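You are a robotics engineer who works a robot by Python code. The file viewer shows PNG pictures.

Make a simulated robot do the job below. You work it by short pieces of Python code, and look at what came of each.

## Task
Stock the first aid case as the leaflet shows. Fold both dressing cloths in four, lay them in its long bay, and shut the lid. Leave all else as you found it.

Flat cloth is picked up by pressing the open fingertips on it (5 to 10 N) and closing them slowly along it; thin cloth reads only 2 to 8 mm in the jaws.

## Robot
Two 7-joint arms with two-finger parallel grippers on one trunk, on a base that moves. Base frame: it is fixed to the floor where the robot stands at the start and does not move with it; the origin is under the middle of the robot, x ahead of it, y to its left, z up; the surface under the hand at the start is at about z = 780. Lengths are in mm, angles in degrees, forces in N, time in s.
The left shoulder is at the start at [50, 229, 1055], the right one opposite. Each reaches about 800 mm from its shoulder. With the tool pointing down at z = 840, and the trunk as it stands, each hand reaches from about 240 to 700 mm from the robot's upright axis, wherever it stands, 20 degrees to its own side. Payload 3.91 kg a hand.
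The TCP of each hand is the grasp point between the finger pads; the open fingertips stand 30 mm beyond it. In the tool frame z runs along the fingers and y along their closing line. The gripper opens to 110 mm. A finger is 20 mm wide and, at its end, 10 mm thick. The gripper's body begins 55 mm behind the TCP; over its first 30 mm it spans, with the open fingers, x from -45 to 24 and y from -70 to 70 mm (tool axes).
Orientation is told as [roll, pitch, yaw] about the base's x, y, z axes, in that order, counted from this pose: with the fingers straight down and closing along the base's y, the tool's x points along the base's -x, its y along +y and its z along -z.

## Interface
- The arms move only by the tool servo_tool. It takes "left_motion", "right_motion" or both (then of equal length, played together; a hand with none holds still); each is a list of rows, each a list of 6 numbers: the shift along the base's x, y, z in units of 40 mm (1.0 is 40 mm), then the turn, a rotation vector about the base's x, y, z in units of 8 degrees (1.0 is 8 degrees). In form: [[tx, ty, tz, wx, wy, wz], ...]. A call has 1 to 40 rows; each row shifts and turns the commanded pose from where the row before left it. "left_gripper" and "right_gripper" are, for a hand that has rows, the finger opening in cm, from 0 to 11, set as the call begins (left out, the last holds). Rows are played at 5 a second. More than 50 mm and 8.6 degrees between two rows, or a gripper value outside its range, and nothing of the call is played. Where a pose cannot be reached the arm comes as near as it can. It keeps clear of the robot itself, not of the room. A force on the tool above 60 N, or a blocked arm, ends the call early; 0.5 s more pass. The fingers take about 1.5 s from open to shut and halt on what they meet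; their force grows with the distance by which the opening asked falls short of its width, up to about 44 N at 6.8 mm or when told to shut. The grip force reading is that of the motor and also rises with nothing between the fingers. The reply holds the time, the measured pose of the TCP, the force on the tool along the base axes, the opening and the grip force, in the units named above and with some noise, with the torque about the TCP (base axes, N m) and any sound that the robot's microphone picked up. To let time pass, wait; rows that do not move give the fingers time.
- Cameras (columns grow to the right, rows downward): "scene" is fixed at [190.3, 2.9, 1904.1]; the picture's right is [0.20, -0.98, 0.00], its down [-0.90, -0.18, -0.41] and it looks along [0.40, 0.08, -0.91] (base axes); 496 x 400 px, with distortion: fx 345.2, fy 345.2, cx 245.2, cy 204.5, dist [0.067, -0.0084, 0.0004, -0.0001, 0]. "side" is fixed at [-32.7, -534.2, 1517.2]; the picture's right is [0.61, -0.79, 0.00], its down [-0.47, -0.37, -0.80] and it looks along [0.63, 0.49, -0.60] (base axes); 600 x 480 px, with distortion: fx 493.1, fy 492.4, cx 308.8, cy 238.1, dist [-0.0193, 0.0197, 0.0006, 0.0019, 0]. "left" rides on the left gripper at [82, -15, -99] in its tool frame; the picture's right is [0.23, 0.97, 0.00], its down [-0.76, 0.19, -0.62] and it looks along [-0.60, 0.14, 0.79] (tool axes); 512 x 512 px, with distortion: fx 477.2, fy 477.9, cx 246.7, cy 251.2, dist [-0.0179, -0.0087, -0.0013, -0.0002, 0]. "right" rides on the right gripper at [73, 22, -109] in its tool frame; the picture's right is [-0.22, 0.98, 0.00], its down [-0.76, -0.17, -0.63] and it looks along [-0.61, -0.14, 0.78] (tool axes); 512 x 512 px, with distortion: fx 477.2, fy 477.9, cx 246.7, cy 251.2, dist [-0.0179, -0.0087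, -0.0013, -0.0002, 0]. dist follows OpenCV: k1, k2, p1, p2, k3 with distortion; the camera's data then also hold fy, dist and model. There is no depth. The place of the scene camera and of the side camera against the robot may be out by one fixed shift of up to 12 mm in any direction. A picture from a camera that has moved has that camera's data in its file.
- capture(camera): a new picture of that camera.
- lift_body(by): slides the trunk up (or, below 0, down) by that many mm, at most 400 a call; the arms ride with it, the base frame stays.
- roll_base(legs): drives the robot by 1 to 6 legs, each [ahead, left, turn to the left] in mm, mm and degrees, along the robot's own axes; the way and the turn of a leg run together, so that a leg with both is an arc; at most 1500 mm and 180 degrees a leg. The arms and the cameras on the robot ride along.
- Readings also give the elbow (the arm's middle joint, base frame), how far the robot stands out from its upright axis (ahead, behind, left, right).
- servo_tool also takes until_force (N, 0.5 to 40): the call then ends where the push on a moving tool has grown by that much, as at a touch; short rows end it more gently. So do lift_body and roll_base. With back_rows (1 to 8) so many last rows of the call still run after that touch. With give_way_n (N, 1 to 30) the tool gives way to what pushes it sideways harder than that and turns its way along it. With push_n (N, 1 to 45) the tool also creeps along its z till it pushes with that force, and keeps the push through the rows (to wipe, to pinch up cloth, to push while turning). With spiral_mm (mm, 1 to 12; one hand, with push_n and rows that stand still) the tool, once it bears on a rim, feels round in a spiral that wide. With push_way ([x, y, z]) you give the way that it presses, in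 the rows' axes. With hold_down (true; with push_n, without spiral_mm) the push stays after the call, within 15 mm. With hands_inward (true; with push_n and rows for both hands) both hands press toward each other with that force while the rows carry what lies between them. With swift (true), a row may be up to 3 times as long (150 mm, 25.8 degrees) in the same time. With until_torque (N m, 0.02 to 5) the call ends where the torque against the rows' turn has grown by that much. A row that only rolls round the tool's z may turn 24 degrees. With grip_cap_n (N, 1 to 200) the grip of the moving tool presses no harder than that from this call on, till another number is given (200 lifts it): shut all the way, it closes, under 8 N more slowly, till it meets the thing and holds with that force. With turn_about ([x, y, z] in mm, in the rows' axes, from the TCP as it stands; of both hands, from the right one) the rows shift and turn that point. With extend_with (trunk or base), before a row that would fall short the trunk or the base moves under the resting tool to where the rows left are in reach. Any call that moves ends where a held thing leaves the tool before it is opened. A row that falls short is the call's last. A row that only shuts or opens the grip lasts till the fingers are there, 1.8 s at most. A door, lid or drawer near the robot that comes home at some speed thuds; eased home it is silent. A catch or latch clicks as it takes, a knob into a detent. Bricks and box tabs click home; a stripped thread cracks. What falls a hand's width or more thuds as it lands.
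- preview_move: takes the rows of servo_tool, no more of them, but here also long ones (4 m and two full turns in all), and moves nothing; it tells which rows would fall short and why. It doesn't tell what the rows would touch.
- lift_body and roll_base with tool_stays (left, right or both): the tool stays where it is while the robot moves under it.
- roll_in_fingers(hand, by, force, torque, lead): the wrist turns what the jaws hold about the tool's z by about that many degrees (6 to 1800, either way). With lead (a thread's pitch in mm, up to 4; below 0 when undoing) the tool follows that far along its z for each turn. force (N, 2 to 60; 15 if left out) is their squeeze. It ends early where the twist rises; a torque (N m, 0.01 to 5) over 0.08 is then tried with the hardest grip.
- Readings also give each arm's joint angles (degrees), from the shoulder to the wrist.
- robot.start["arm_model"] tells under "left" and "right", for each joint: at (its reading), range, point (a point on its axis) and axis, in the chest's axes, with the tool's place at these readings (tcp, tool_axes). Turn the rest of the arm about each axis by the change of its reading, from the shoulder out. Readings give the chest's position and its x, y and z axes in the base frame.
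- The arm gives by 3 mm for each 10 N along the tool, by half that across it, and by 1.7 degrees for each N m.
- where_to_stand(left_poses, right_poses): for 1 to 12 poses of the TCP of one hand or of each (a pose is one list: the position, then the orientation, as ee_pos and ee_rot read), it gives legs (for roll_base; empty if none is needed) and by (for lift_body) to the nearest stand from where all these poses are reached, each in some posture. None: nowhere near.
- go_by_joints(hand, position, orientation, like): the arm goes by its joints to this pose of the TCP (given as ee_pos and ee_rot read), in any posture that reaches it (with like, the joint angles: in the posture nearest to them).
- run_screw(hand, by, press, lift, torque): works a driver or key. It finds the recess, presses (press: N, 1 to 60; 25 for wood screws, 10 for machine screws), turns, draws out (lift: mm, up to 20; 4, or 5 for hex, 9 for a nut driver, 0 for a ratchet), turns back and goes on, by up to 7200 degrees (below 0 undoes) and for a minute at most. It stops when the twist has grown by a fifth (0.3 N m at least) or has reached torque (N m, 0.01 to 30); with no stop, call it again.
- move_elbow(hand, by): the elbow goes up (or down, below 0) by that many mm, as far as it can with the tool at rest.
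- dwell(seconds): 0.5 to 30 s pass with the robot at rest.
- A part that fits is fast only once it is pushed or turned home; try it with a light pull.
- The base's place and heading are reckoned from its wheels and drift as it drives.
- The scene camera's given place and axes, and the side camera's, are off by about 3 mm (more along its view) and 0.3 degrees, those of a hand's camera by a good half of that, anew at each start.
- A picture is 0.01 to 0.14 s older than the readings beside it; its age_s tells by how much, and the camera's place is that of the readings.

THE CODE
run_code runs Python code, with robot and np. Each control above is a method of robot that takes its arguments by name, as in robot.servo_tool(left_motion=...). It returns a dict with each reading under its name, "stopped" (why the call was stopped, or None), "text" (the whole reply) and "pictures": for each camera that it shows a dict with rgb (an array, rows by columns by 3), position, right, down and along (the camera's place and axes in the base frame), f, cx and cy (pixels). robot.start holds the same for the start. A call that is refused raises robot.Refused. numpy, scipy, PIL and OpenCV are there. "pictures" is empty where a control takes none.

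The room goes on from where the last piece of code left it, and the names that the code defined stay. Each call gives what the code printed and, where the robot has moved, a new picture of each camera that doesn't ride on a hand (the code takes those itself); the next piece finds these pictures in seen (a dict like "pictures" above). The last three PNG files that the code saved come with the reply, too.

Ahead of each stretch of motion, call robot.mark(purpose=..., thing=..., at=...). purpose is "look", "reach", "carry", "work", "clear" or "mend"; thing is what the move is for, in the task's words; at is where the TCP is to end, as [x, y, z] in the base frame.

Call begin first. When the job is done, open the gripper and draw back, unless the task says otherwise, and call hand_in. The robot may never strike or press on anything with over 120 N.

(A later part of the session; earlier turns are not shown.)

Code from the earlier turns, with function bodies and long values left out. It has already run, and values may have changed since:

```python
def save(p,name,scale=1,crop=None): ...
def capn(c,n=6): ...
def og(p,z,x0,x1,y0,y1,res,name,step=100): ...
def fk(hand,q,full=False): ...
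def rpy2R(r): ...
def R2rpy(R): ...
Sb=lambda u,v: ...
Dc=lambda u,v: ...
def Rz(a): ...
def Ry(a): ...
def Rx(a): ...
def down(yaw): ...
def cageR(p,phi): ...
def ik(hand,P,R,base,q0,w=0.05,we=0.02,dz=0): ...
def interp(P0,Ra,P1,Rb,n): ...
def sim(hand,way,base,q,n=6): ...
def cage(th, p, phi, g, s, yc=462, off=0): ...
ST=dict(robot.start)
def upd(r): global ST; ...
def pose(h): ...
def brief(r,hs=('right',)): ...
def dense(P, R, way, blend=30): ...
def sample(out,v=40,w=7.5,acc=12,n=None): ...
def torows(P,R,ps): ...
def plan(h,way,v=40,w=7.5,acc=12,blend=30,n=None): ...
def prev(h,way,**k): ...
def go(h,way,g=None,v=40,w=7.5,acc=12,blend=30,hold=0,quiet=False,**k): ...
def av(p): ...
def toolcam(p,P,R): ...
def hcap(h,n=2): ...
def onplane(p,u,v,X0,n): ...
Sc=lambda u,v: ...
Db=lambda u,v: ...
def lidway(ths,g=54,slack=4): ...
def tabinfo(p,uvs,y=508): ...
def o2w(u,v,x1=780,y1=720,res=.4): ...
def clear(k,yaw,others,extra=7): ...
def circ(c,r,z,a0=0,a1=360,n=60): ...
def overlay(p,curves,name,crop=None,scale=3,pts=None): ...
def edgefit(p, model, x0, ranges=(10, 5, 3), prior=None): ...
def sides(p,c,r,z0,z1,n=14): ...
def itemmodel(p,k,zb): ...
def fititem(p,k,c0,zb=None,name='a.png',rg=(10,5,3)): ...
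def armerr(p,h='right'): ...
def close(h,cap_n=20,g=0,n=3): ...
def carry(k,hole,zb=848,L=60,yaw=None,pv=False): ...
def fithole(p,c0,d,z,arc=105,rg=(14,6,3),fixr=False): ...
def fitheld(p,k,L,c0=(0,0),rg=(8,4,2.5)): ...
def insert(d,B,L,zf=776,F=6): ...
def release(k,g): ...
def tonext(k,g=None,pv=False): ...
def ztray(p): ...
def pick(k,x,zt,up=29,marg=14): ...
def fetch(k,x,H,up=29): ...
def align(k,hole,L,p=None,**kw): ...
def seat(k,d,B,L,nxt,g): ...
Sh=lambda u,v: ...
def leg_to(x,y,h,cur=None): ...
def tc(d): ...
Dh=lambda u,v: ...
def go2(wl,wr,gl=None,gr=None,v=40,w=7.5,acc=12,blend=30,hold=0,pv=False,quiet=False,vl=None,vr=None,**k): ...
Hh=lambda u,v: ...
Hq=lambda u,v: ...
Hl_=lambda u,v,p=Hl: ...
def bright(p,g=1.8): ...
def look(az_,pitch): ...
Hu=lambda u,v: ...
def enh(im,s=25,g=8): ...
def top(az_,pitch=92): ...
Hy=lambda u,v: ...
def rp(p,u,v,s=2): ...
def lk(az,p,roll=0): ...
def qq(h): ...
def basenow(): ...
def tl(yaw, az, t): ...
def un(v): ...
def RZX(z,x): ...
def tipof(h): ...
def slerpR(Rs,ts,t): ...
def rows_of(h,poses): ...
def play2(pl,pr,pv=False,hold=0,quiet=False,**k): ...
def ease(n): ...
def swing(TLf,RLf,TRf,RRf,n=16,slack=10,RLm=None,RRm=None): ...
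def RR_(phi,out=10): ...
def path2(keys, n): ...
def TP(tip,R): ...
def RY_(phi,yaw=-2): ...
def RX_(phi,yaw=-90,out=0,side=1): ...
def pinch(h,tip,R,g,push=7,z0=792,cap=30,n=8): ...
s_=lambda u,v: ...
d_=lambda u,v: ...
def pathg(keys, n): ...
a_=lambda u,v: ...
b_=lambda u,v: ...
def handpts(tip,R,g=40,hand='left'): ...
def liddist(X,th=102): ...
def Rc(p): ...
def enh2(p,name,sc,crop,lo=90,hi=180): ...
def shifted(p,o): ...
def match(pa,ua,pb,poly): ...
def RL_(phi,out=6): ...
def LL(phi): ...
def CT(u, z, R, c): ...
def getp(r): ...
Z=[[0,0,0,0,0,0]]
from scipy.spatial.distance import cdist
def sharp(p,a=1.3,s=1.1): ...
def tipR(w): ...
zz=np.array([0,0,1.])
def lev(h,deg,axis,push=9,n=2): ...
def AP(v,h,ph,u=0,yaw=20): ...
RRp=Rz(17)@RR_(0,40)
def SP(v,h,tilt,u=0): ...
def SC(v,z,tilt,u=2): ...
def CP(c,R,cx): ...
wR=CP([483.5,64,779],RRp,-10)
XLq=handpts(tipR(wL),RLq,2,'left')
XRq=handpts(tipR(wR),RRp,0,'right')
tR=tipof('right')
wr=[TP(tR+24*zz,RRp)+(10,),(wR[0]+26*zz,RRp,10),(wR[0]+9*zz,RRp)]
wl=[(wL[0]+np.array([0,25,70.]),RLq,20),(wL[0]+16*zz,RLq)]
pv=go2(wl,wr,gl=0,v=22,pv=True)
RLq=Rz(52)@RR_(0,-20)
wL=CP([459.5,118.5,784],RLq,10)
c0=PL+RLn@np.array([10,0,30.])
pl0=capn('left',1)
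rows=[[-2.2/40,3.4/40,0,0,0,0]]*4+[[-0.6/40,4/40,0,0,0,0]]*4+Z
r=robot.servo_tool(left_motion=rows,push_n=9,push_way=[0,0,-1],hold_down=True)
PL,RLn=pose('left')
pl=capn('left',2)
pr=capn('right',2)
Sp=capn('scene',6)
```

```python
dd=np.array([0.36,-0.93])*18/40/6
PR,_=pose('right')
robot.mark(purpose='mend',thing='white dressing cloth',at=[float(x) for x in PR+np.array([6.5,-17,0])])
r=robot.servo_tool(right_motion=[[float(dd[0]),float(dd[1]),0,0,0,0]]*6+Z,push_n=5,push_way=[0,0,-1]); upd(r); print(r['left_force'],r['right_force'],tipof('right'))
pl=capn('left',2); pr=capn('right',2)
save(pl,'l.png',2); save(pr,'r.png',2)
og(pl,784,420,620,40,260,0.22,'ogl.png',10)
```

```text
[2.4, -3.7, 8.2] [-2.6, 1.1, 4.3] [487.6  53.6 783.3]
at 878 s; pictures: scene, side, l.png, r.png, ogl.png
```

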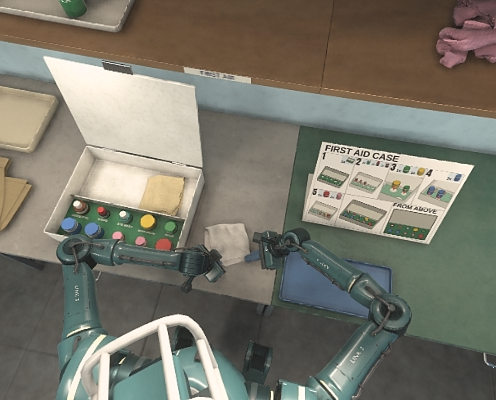

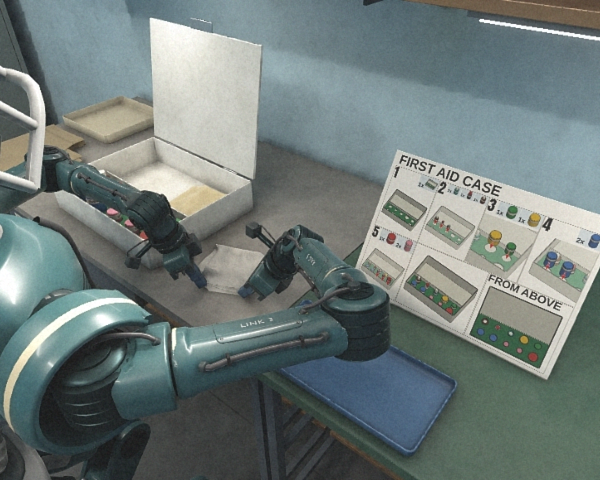

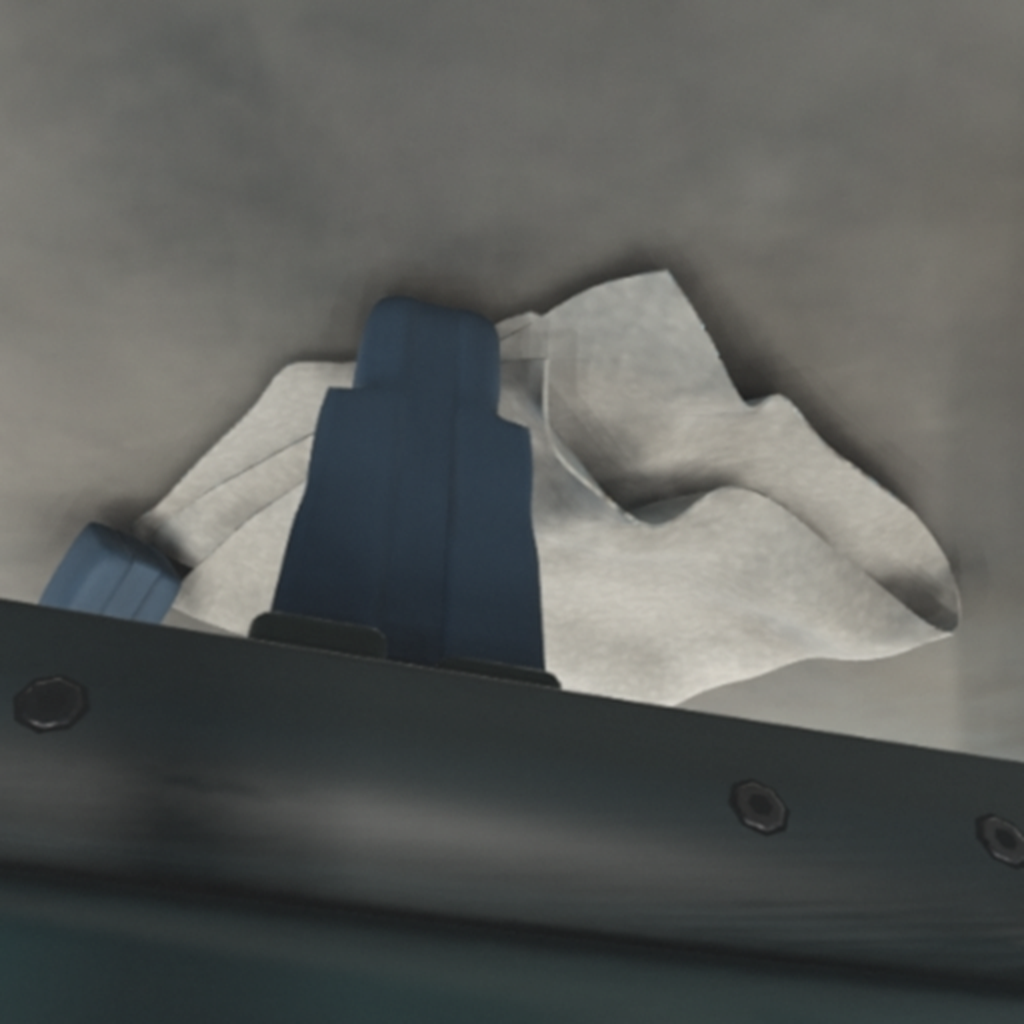

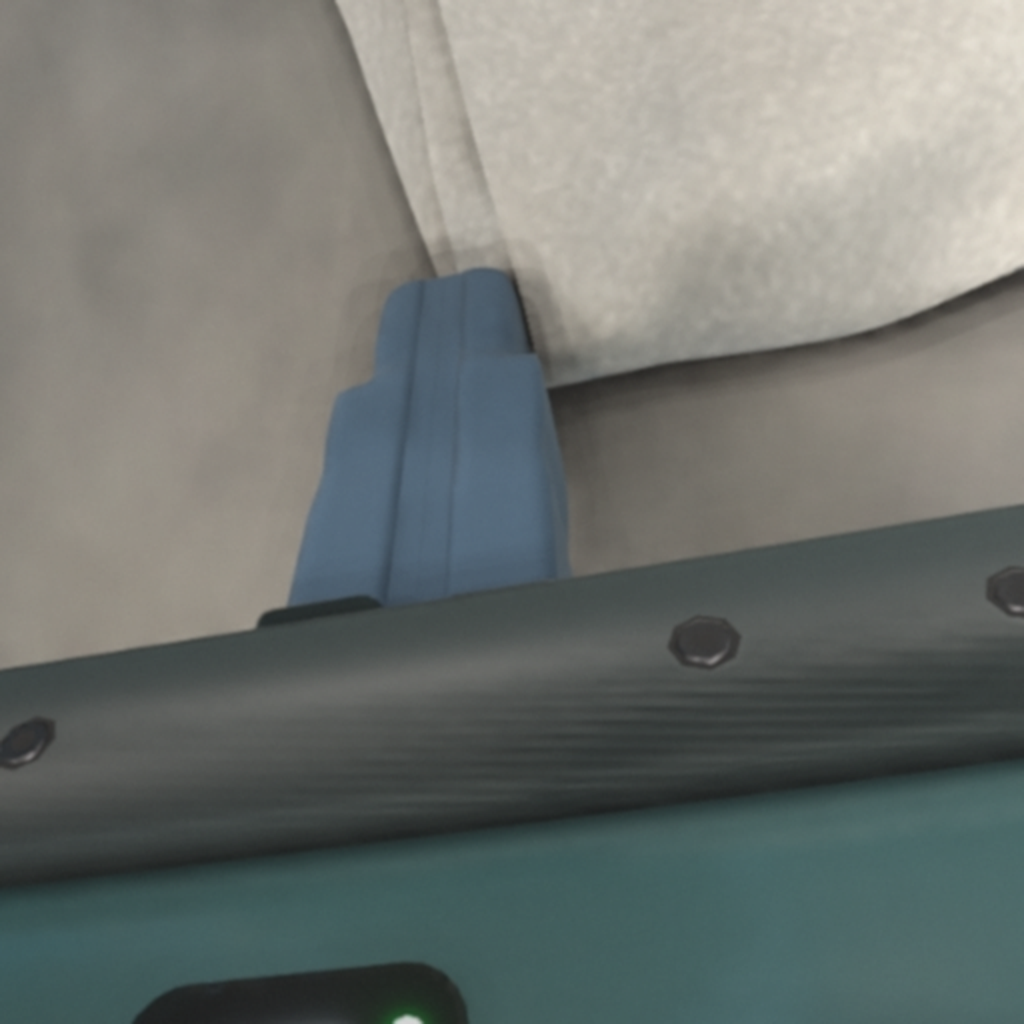

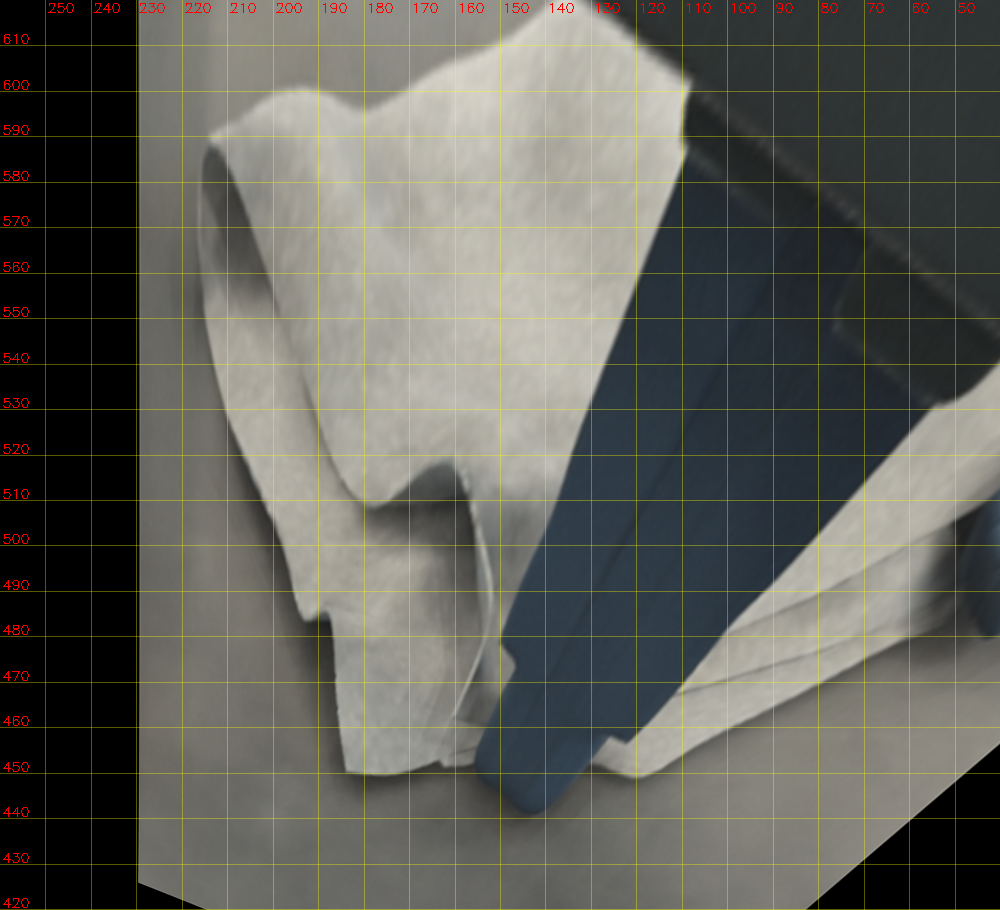

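```python
tR=tipof('right'); tL=tipof('left'); RLn=pose('left')[1]
go2([TP(tL+np.array([-4,0,38.]),RLn)],[TP(tR+np.array([0,-6,38.]),RRp)],v=26,quiet=True)
wr=[TP(np.array([490,-30,880.]),RRp)+(25,),TP(np.array([480,-140,950.]),RRp)]
wl=[TP(np.array([470,140,860.]),tl(-15,315,10))+(20,),TP(np.array([522,138,868.]),down(19))]
pv=go2(wl,wr,gl=46,v=28,pv=True)
if 'every row' in pv['text']:
    robot.mark(purpose='reach',thing='white dressing cloth',at=[float(x) for x in wl[-1][0]])
    go2(wl,wr,gl=46,v=28)
pl=capn('left',2); Dp=capn('side',8); Sp=capn('scene',8)
save(pl,'l.png',2)
og(sharp(Sp),789,420,660,20,260,0.25,'og.png',20)
save(sharp(Dp),'side.png',8,(180,225,300,310))
```

```text
11 every row is in reach
t=881.9 stop=None | left [522.3 138.4 898.2] [-0.2  0.2 19.2] F[ 0.1 -0.2 -0.3] gap 46.0 grip 0.0 q[ 87  20 -80  89  87 -99  89] | right [ 485.2 -159.2  972.6] [  0.2  39.9 -72.8] F[-1.7 -0.2  2. ] gap 0.0 grip 4.8 q[ 108   64 -102   93  -43   85  -79]
   left joints allow a turn about the tool's z of: [260.0, -80.0]
   right joints allow a turn about the tool's z of: [260.0, -100.0]
   stops so far: 1
at 882 s; pictures: scene, side, l.png, og.png, side.png
```

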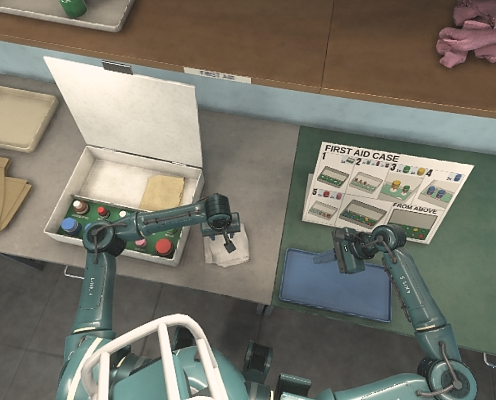

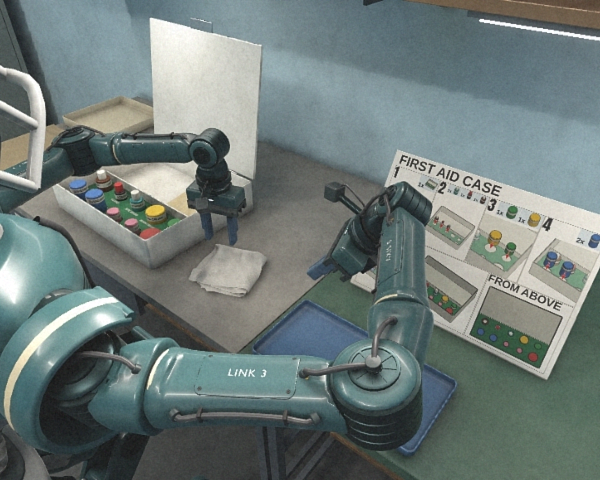

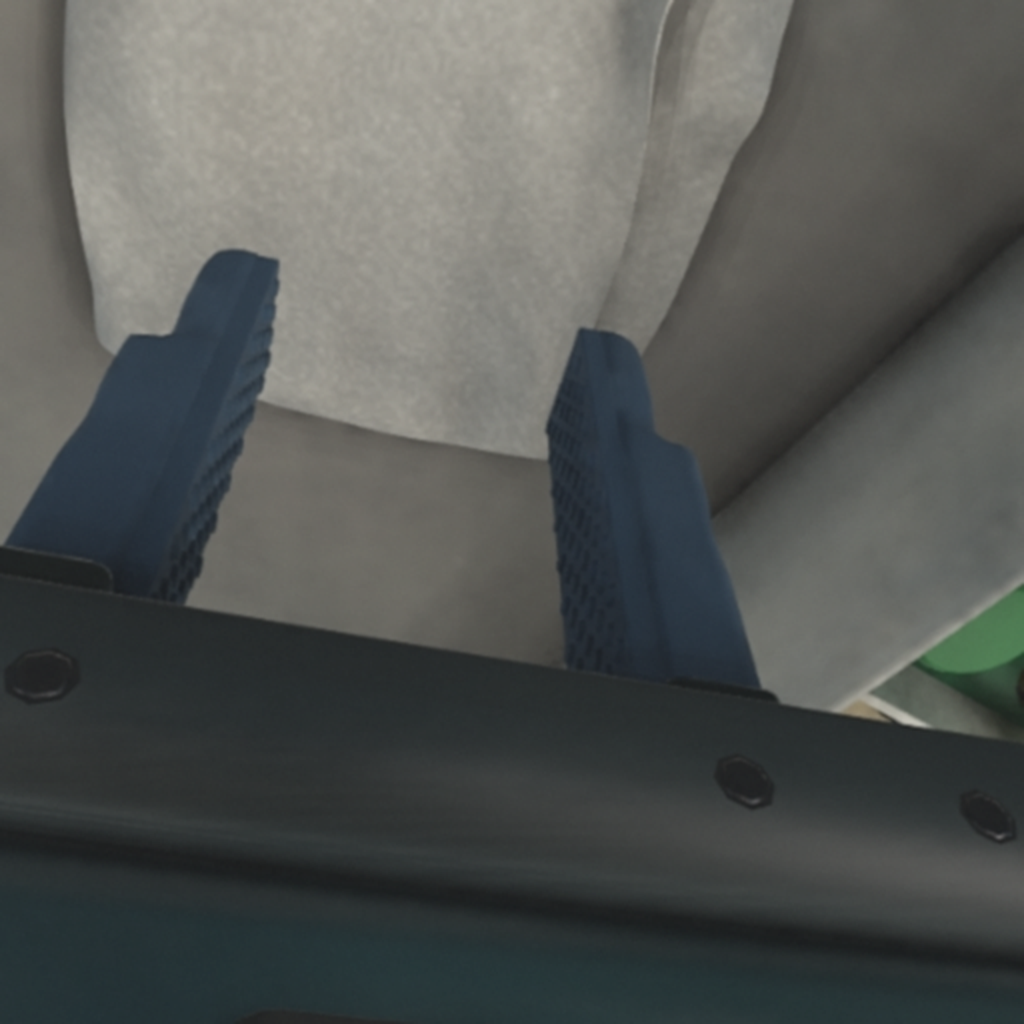

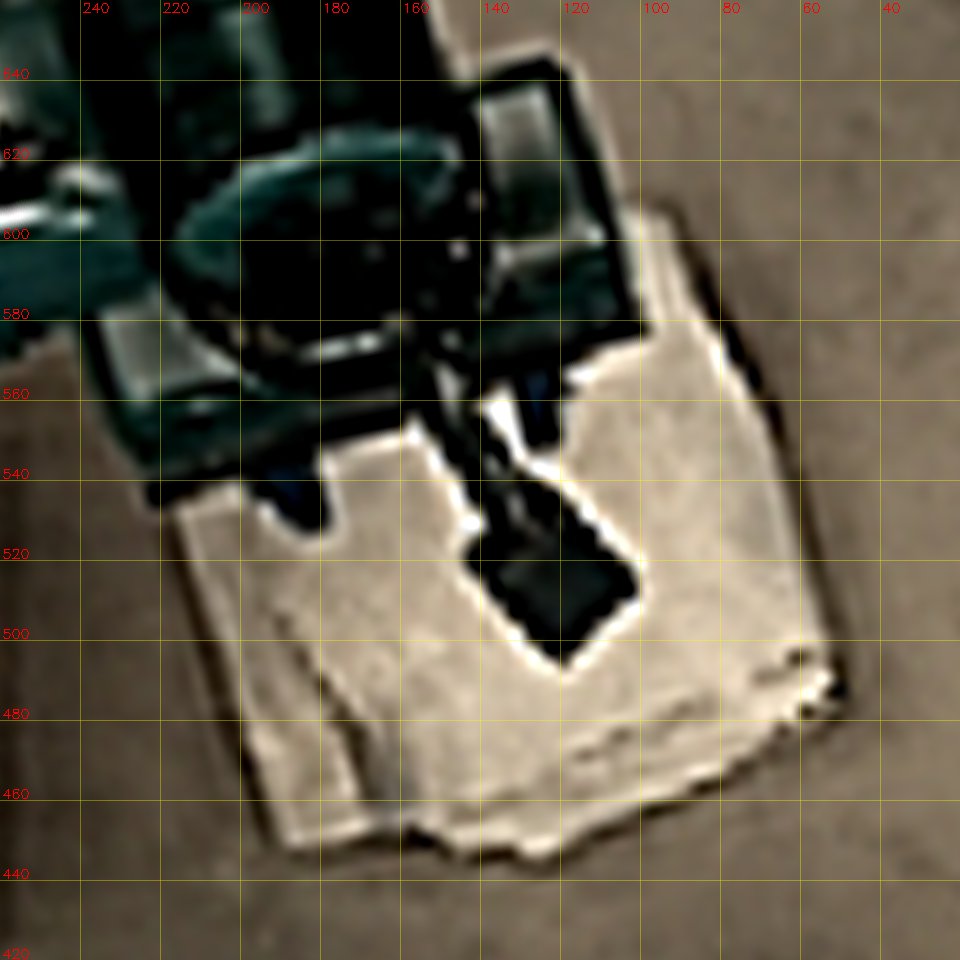

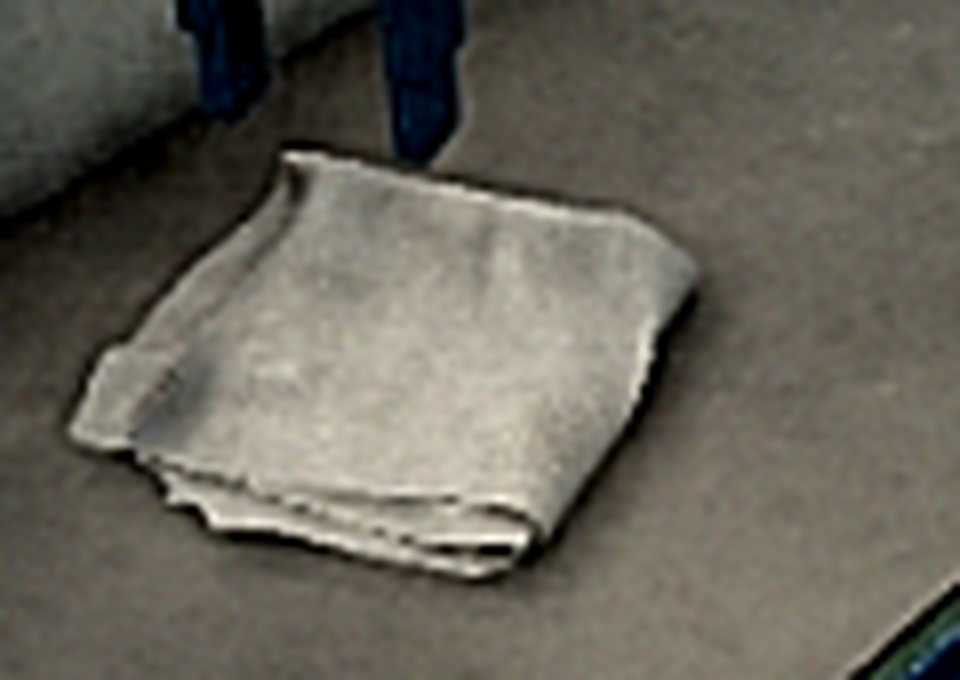

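```python
robot.mark(purpose='reach',thing='white dressing cloth',at=[526.,135.,813.])
go('left',[TP(np.array([526,135,800.]),RY_(0.5,18))+(5,),TP(np.array([526,135,785.5]),RY_(0.5,18))],g=48,v=18,quiet=True)
print(ST['left_force'],ST['left_torque'])
r=robot.servo_tool(left_motion=Z*6,push_n=10,push_way=[0,0,-1]); upd(r)
F=np.array(r['left_force']);T=np.array(r['left_torque'])
print(tipof('left'),r['left_ee_rot'],F,r['left_torque'],'cop',np.round([(-T[1]-0.03*F[0])/F[2]*1000,(T[0]-0.03*F[1])/F[2]*1000],0))
```

```text
[-0.1, -0.2, -0.1] [0.02, -0.02, 0.0]
[526.1 134.9 783.6] [-0.3, 0.0, 18.0] [-1.5  1.7  9.9] [0.08, 0.06, 0.0] cop [-2.  3.]
at 885 s; pictures: scene, side
```

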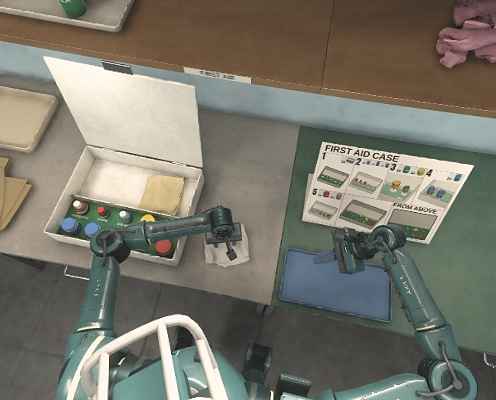

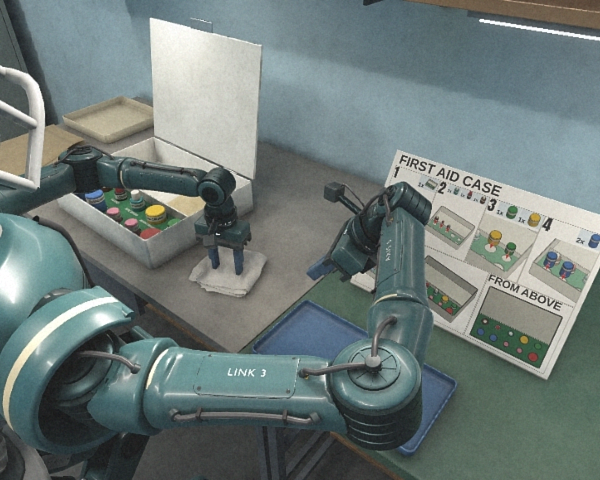

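```python
r=robot.servo_tool(left_motion=Z*9,left_gripper=0,grip_cap_n=7.5,push_n=10,push_way=[0,0,-1]); upd(r)
print(r['left_finger_gap'],r['left_grip_force'],r['left_force'],r['left_torque'])
r=robot.servo_tool(left_motion=Z*2,left_gripper=0,grip_cap_n=25); upd(r)
print(r['left_finger_gap'],r['left_grip_force'],tipof('left'))
pl0=capn('left',1); save(pl0,'l0.png',2)
if r['left_finger_gap']>4.2:
    robot.mark(purpose='carry',thing='white dressing cloth',at=[660.,570.,817.])
    t0=tipof('left')
    go('left',[TP(t0+45*zz,down(17))],v=12)
pl=capn('left',1); save(pl,'l.png',2)
Dp=capn('side',4); save(Dp,'side.png',8,(175,210,295,305))
```

```text
2.9 16.2 [0.5, 1.5, 9.4] [0.04, 0.0, 0.0]
2.5 27.3 [526.2 135.4 783.5]
at 891 s; pictures: scene, side, l0.png, l.png, side.png
```

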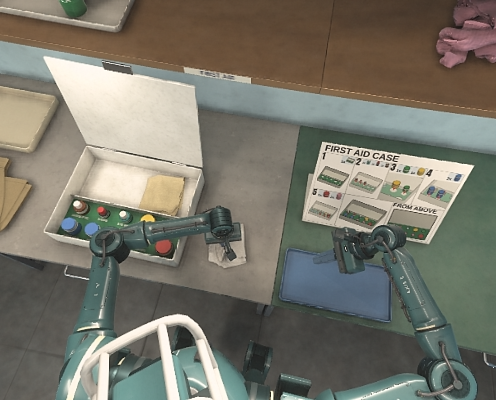

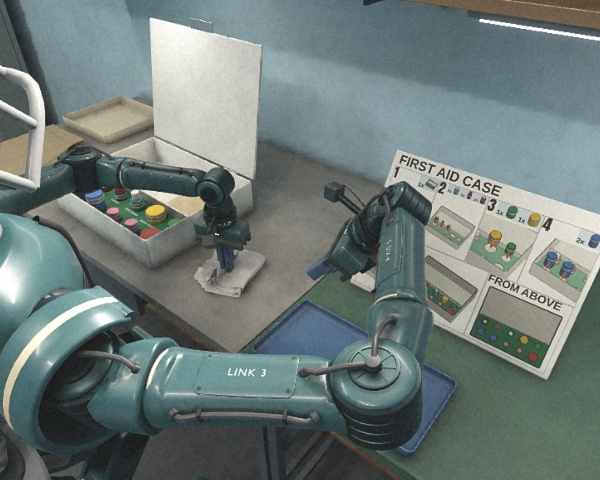

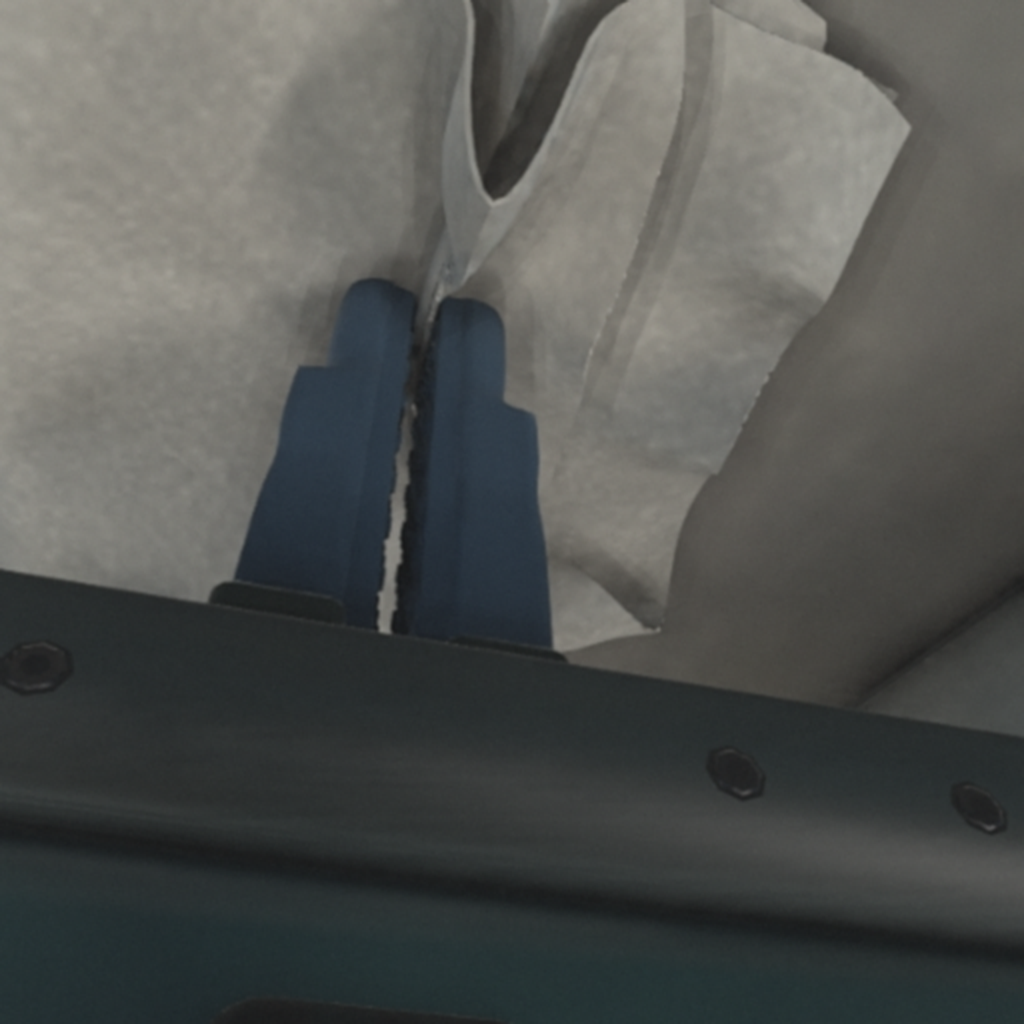

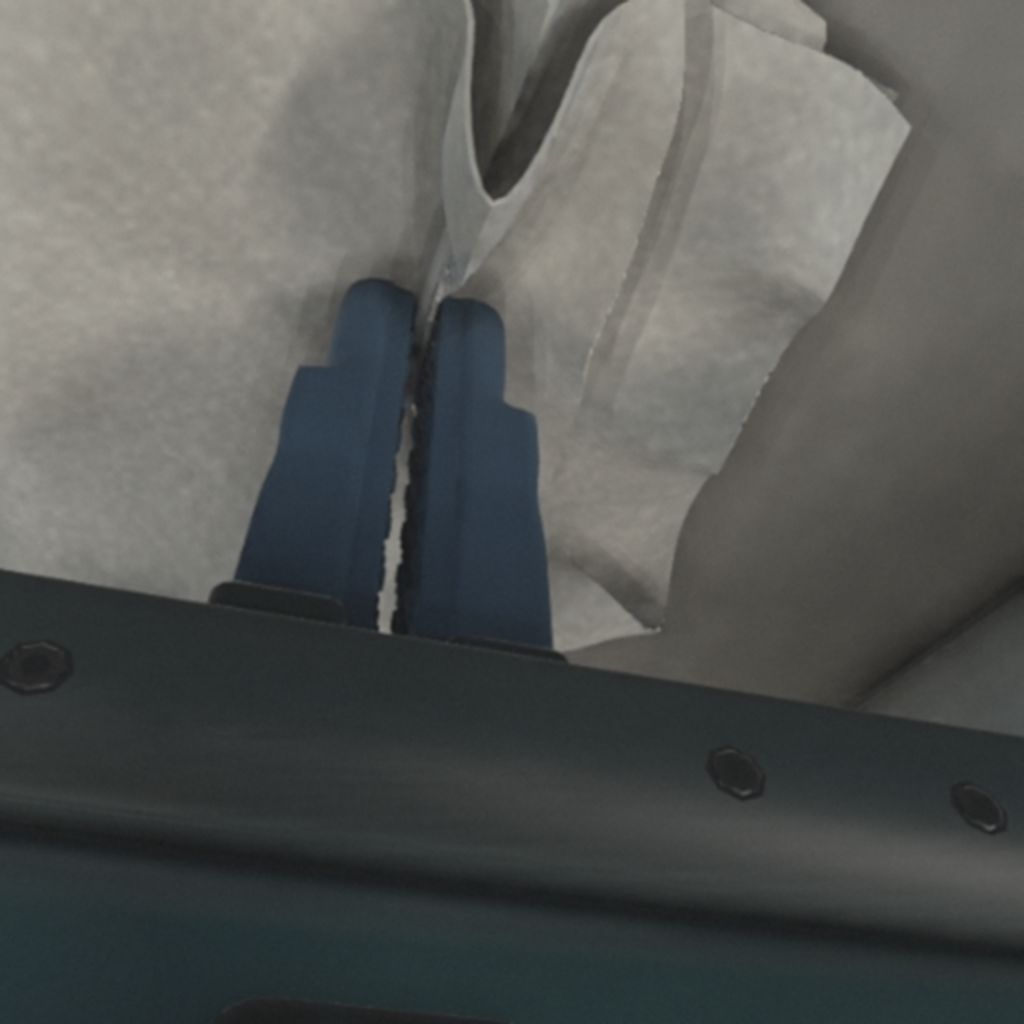

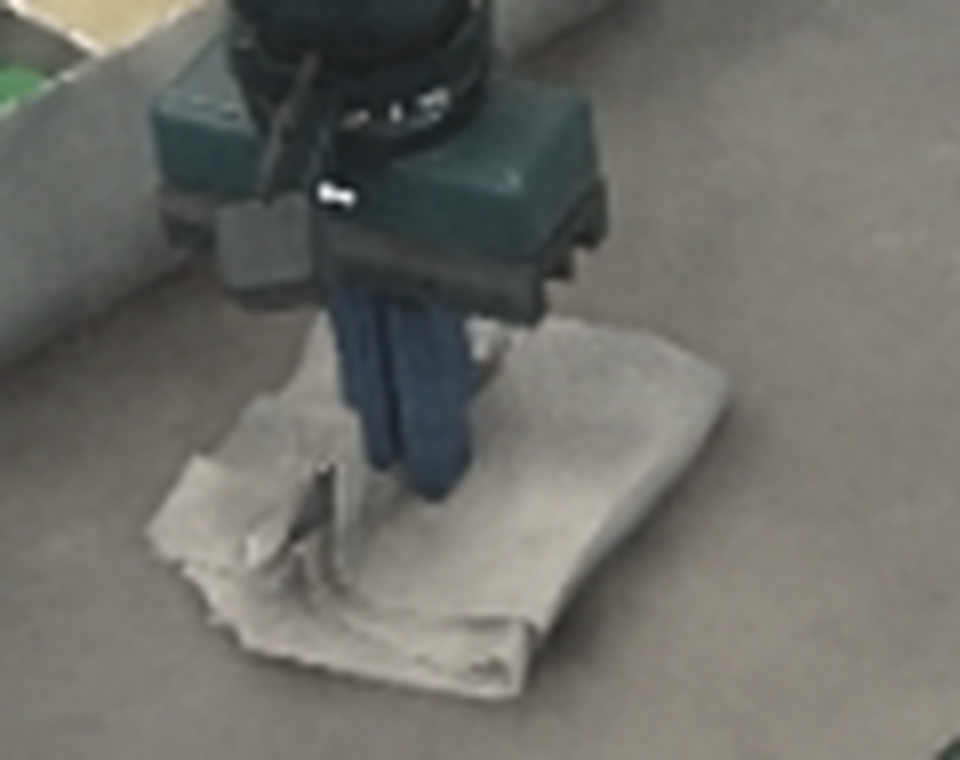

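```python
robot.mark(purpose='mend',thing='white dressing cloth',at=[526.,135.,813.])
r=robot.servo_tool(left_motion=Z*7,left_gripper=5.4,push_n=7,push_way=[0,0,-1]); upd(r)
print(r['left_finger_gap'],r['left_force'],r['left_torque'],tipof('left'))
pl=capn('left',1); save(pl,'l.png',2)
Dp=capn('side',4); save(Dp,'side.png',8,(175,210,295,305))
```

```text
53.1 [0.4, -1.6, 7.3] [0.05, 0.0, 0.0] [526.7 134.2 783.6]
at 893 s; pictures: scene, side, l.png, side.png
```

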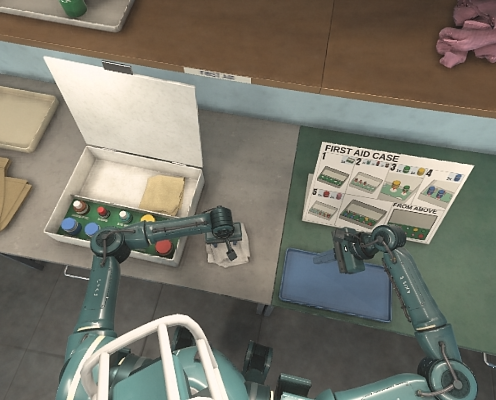

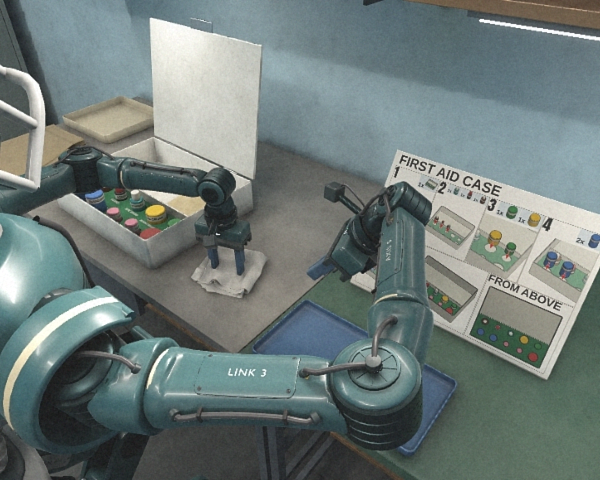

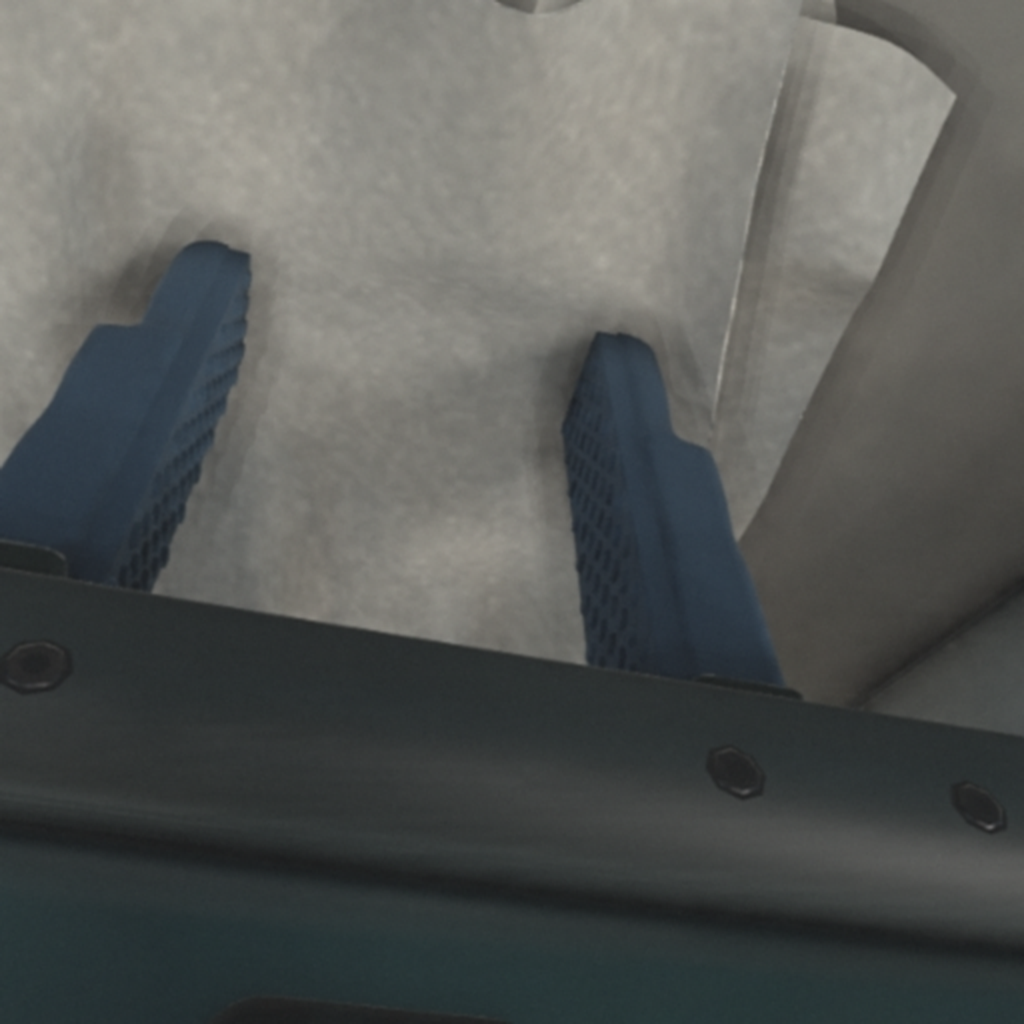

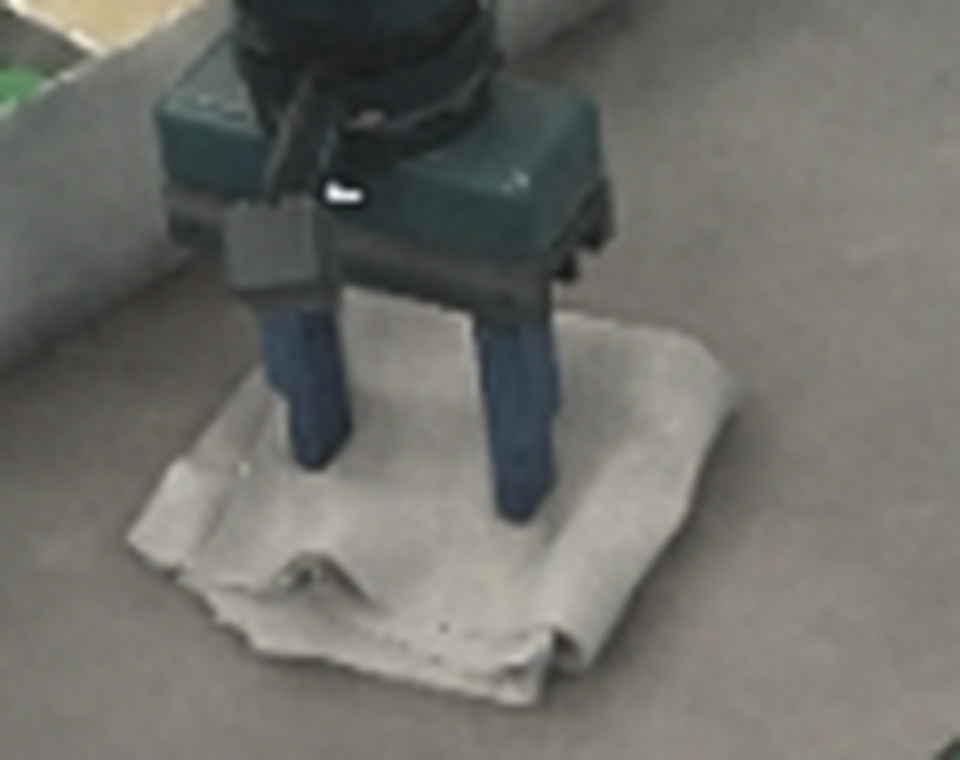

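```python
ya=18; u_=np.array([np.cos(np.radians(ya)),np.sin(np.radians(ya)),0]); v_=np.array([-u_[1],u_[0],0])
t0=tipof('left')
Rs=tl(-72,198,3)
Em=np.array([587,150,0.])
way=[TP(t0+32*zz,down(16))+(10,),TP(np.array([545,142,840.]),down(-25))+(15,),TP(Em-22*u_+835*zz,Rs)]
pv=prev('left',way,v=24)
if 'every row' in pv['text']:
    robot.mark(purpose='reach',thing='white dressing cloth',at=[float(x) for x in TP(Em-22*u_+782*zz,Rs)[0]])
    go('left',way,g=58,v=24)
pl=capn('left',2); save(pl,'l.png',2)
Dp=capn('side',6); save(Dp,'side.png',8,(175,210,295,305))
Sp=capn('scene',6); og(sharp(Sp),789,420,660,20,260,0.25,'og.png',20)
og(pl,784,460,660,40,240,0.22,'ogl.png',20)
```

```text
15 every row is in reach
t=896.5 stop=None | left [566.8 144.7 861.9] [ -2.8   0.3 -72.1] F[ 4.1 -2.4  1.9] gap 58.0 grip 0.1 q[ 85  16 -83  75  87 -95 -13]
   left joints allow a turn about the tool's z of: [150.0, -180.0]
   stops so far: 1
at 897 s; pictures: scene, side, side.png, og.png, ogl.png
```

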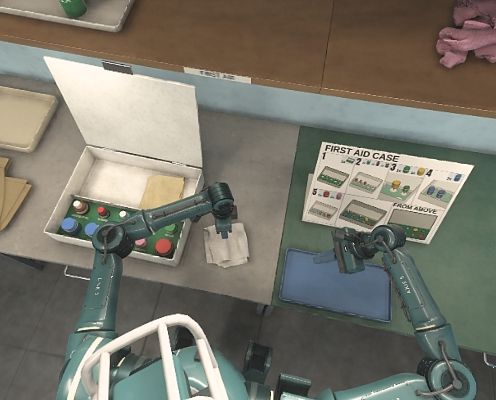

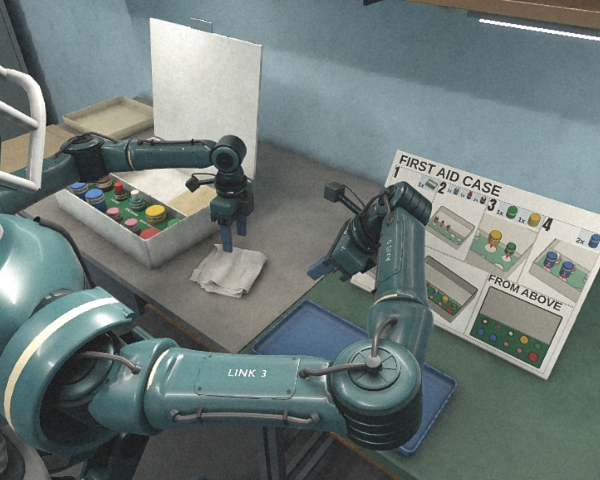

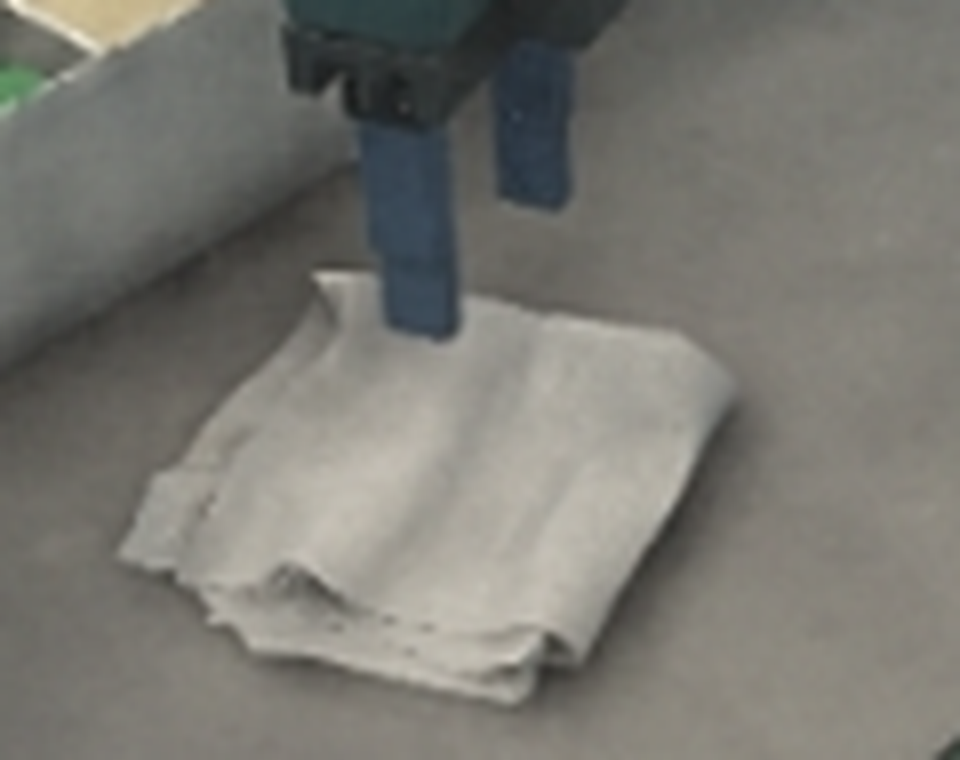

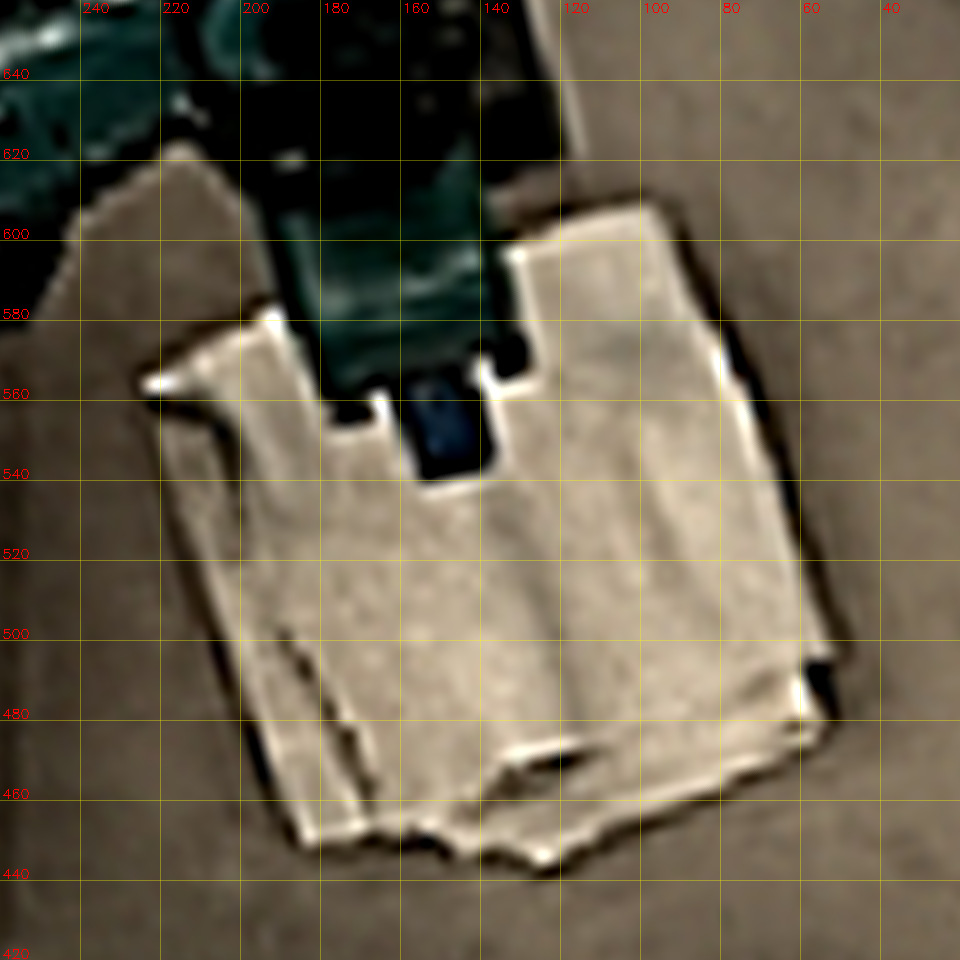

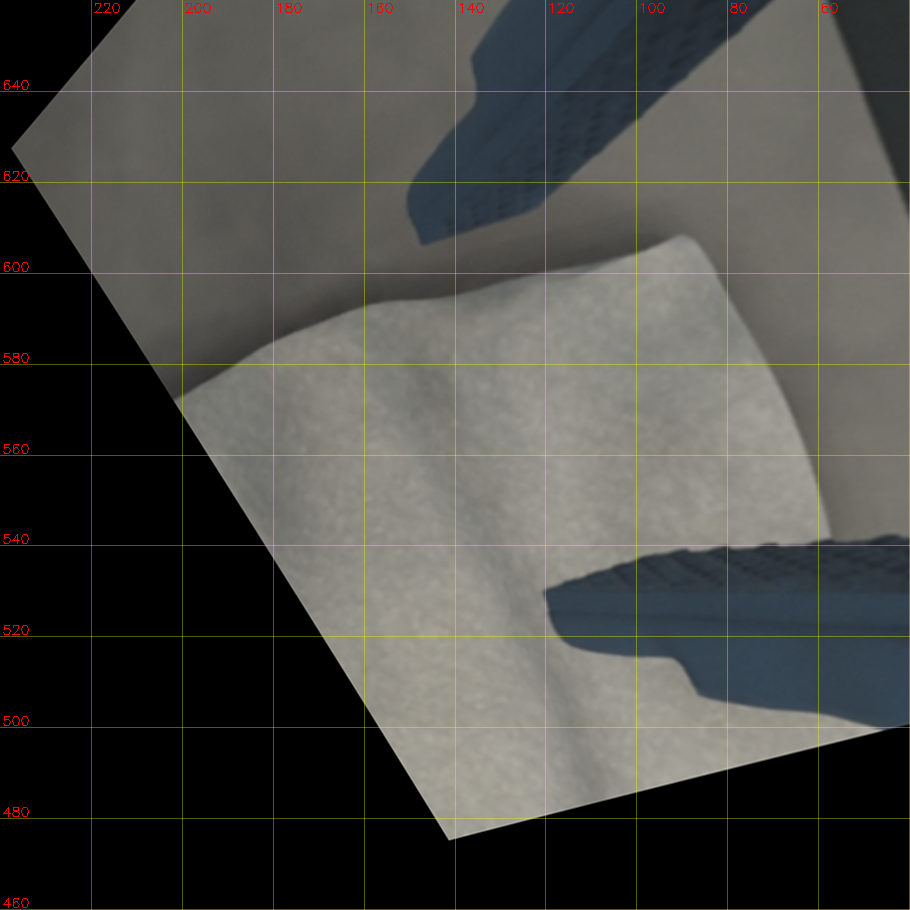

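```python
go('left',[TP(np.array([570.5,145,785.5]),Rs)],v=16,quiet=True)
r=robot.dwell(seconds=0.5); upd(r)
F0=np.array(r['left_force']);T0=np.array(r['left_torque']); print(F0,T0)
r=robot.servo_tool(left_motion=Z*6,push_n=12,push_way=[0,0,-1]); upd(r)
def cop(r):
    F=np.array(r['left_force'])-F0;T=np.array(r['left_torque'])-T0
    c=np.array([(-T[1]-0.03*F[0])/F[2]*1000,(T[0]-0.03*F[1])/F[2]*1000,0])
    print(tipof('left'),r['left_ee_rot'],np.round(F,1),[round(x,2) for x in T],'cop u,v',round(c@u_),round(c@v_))
cop(r)
pl=capn('left',1); save(pl,'l.png',2)
```

```text
[ 4.3 -2.4  1.9] [ 0.3  0.4 -0.1]
[570.7 145.5 782.3] [-2.8, -0.3, -71.8] [-3.8  2.2 11.6] [np.float64(0.12), np.float64(-0.32), np.float64(0.06)] cop u,v 37 -7
at 900 s; pictures: scene, side, l.png
```

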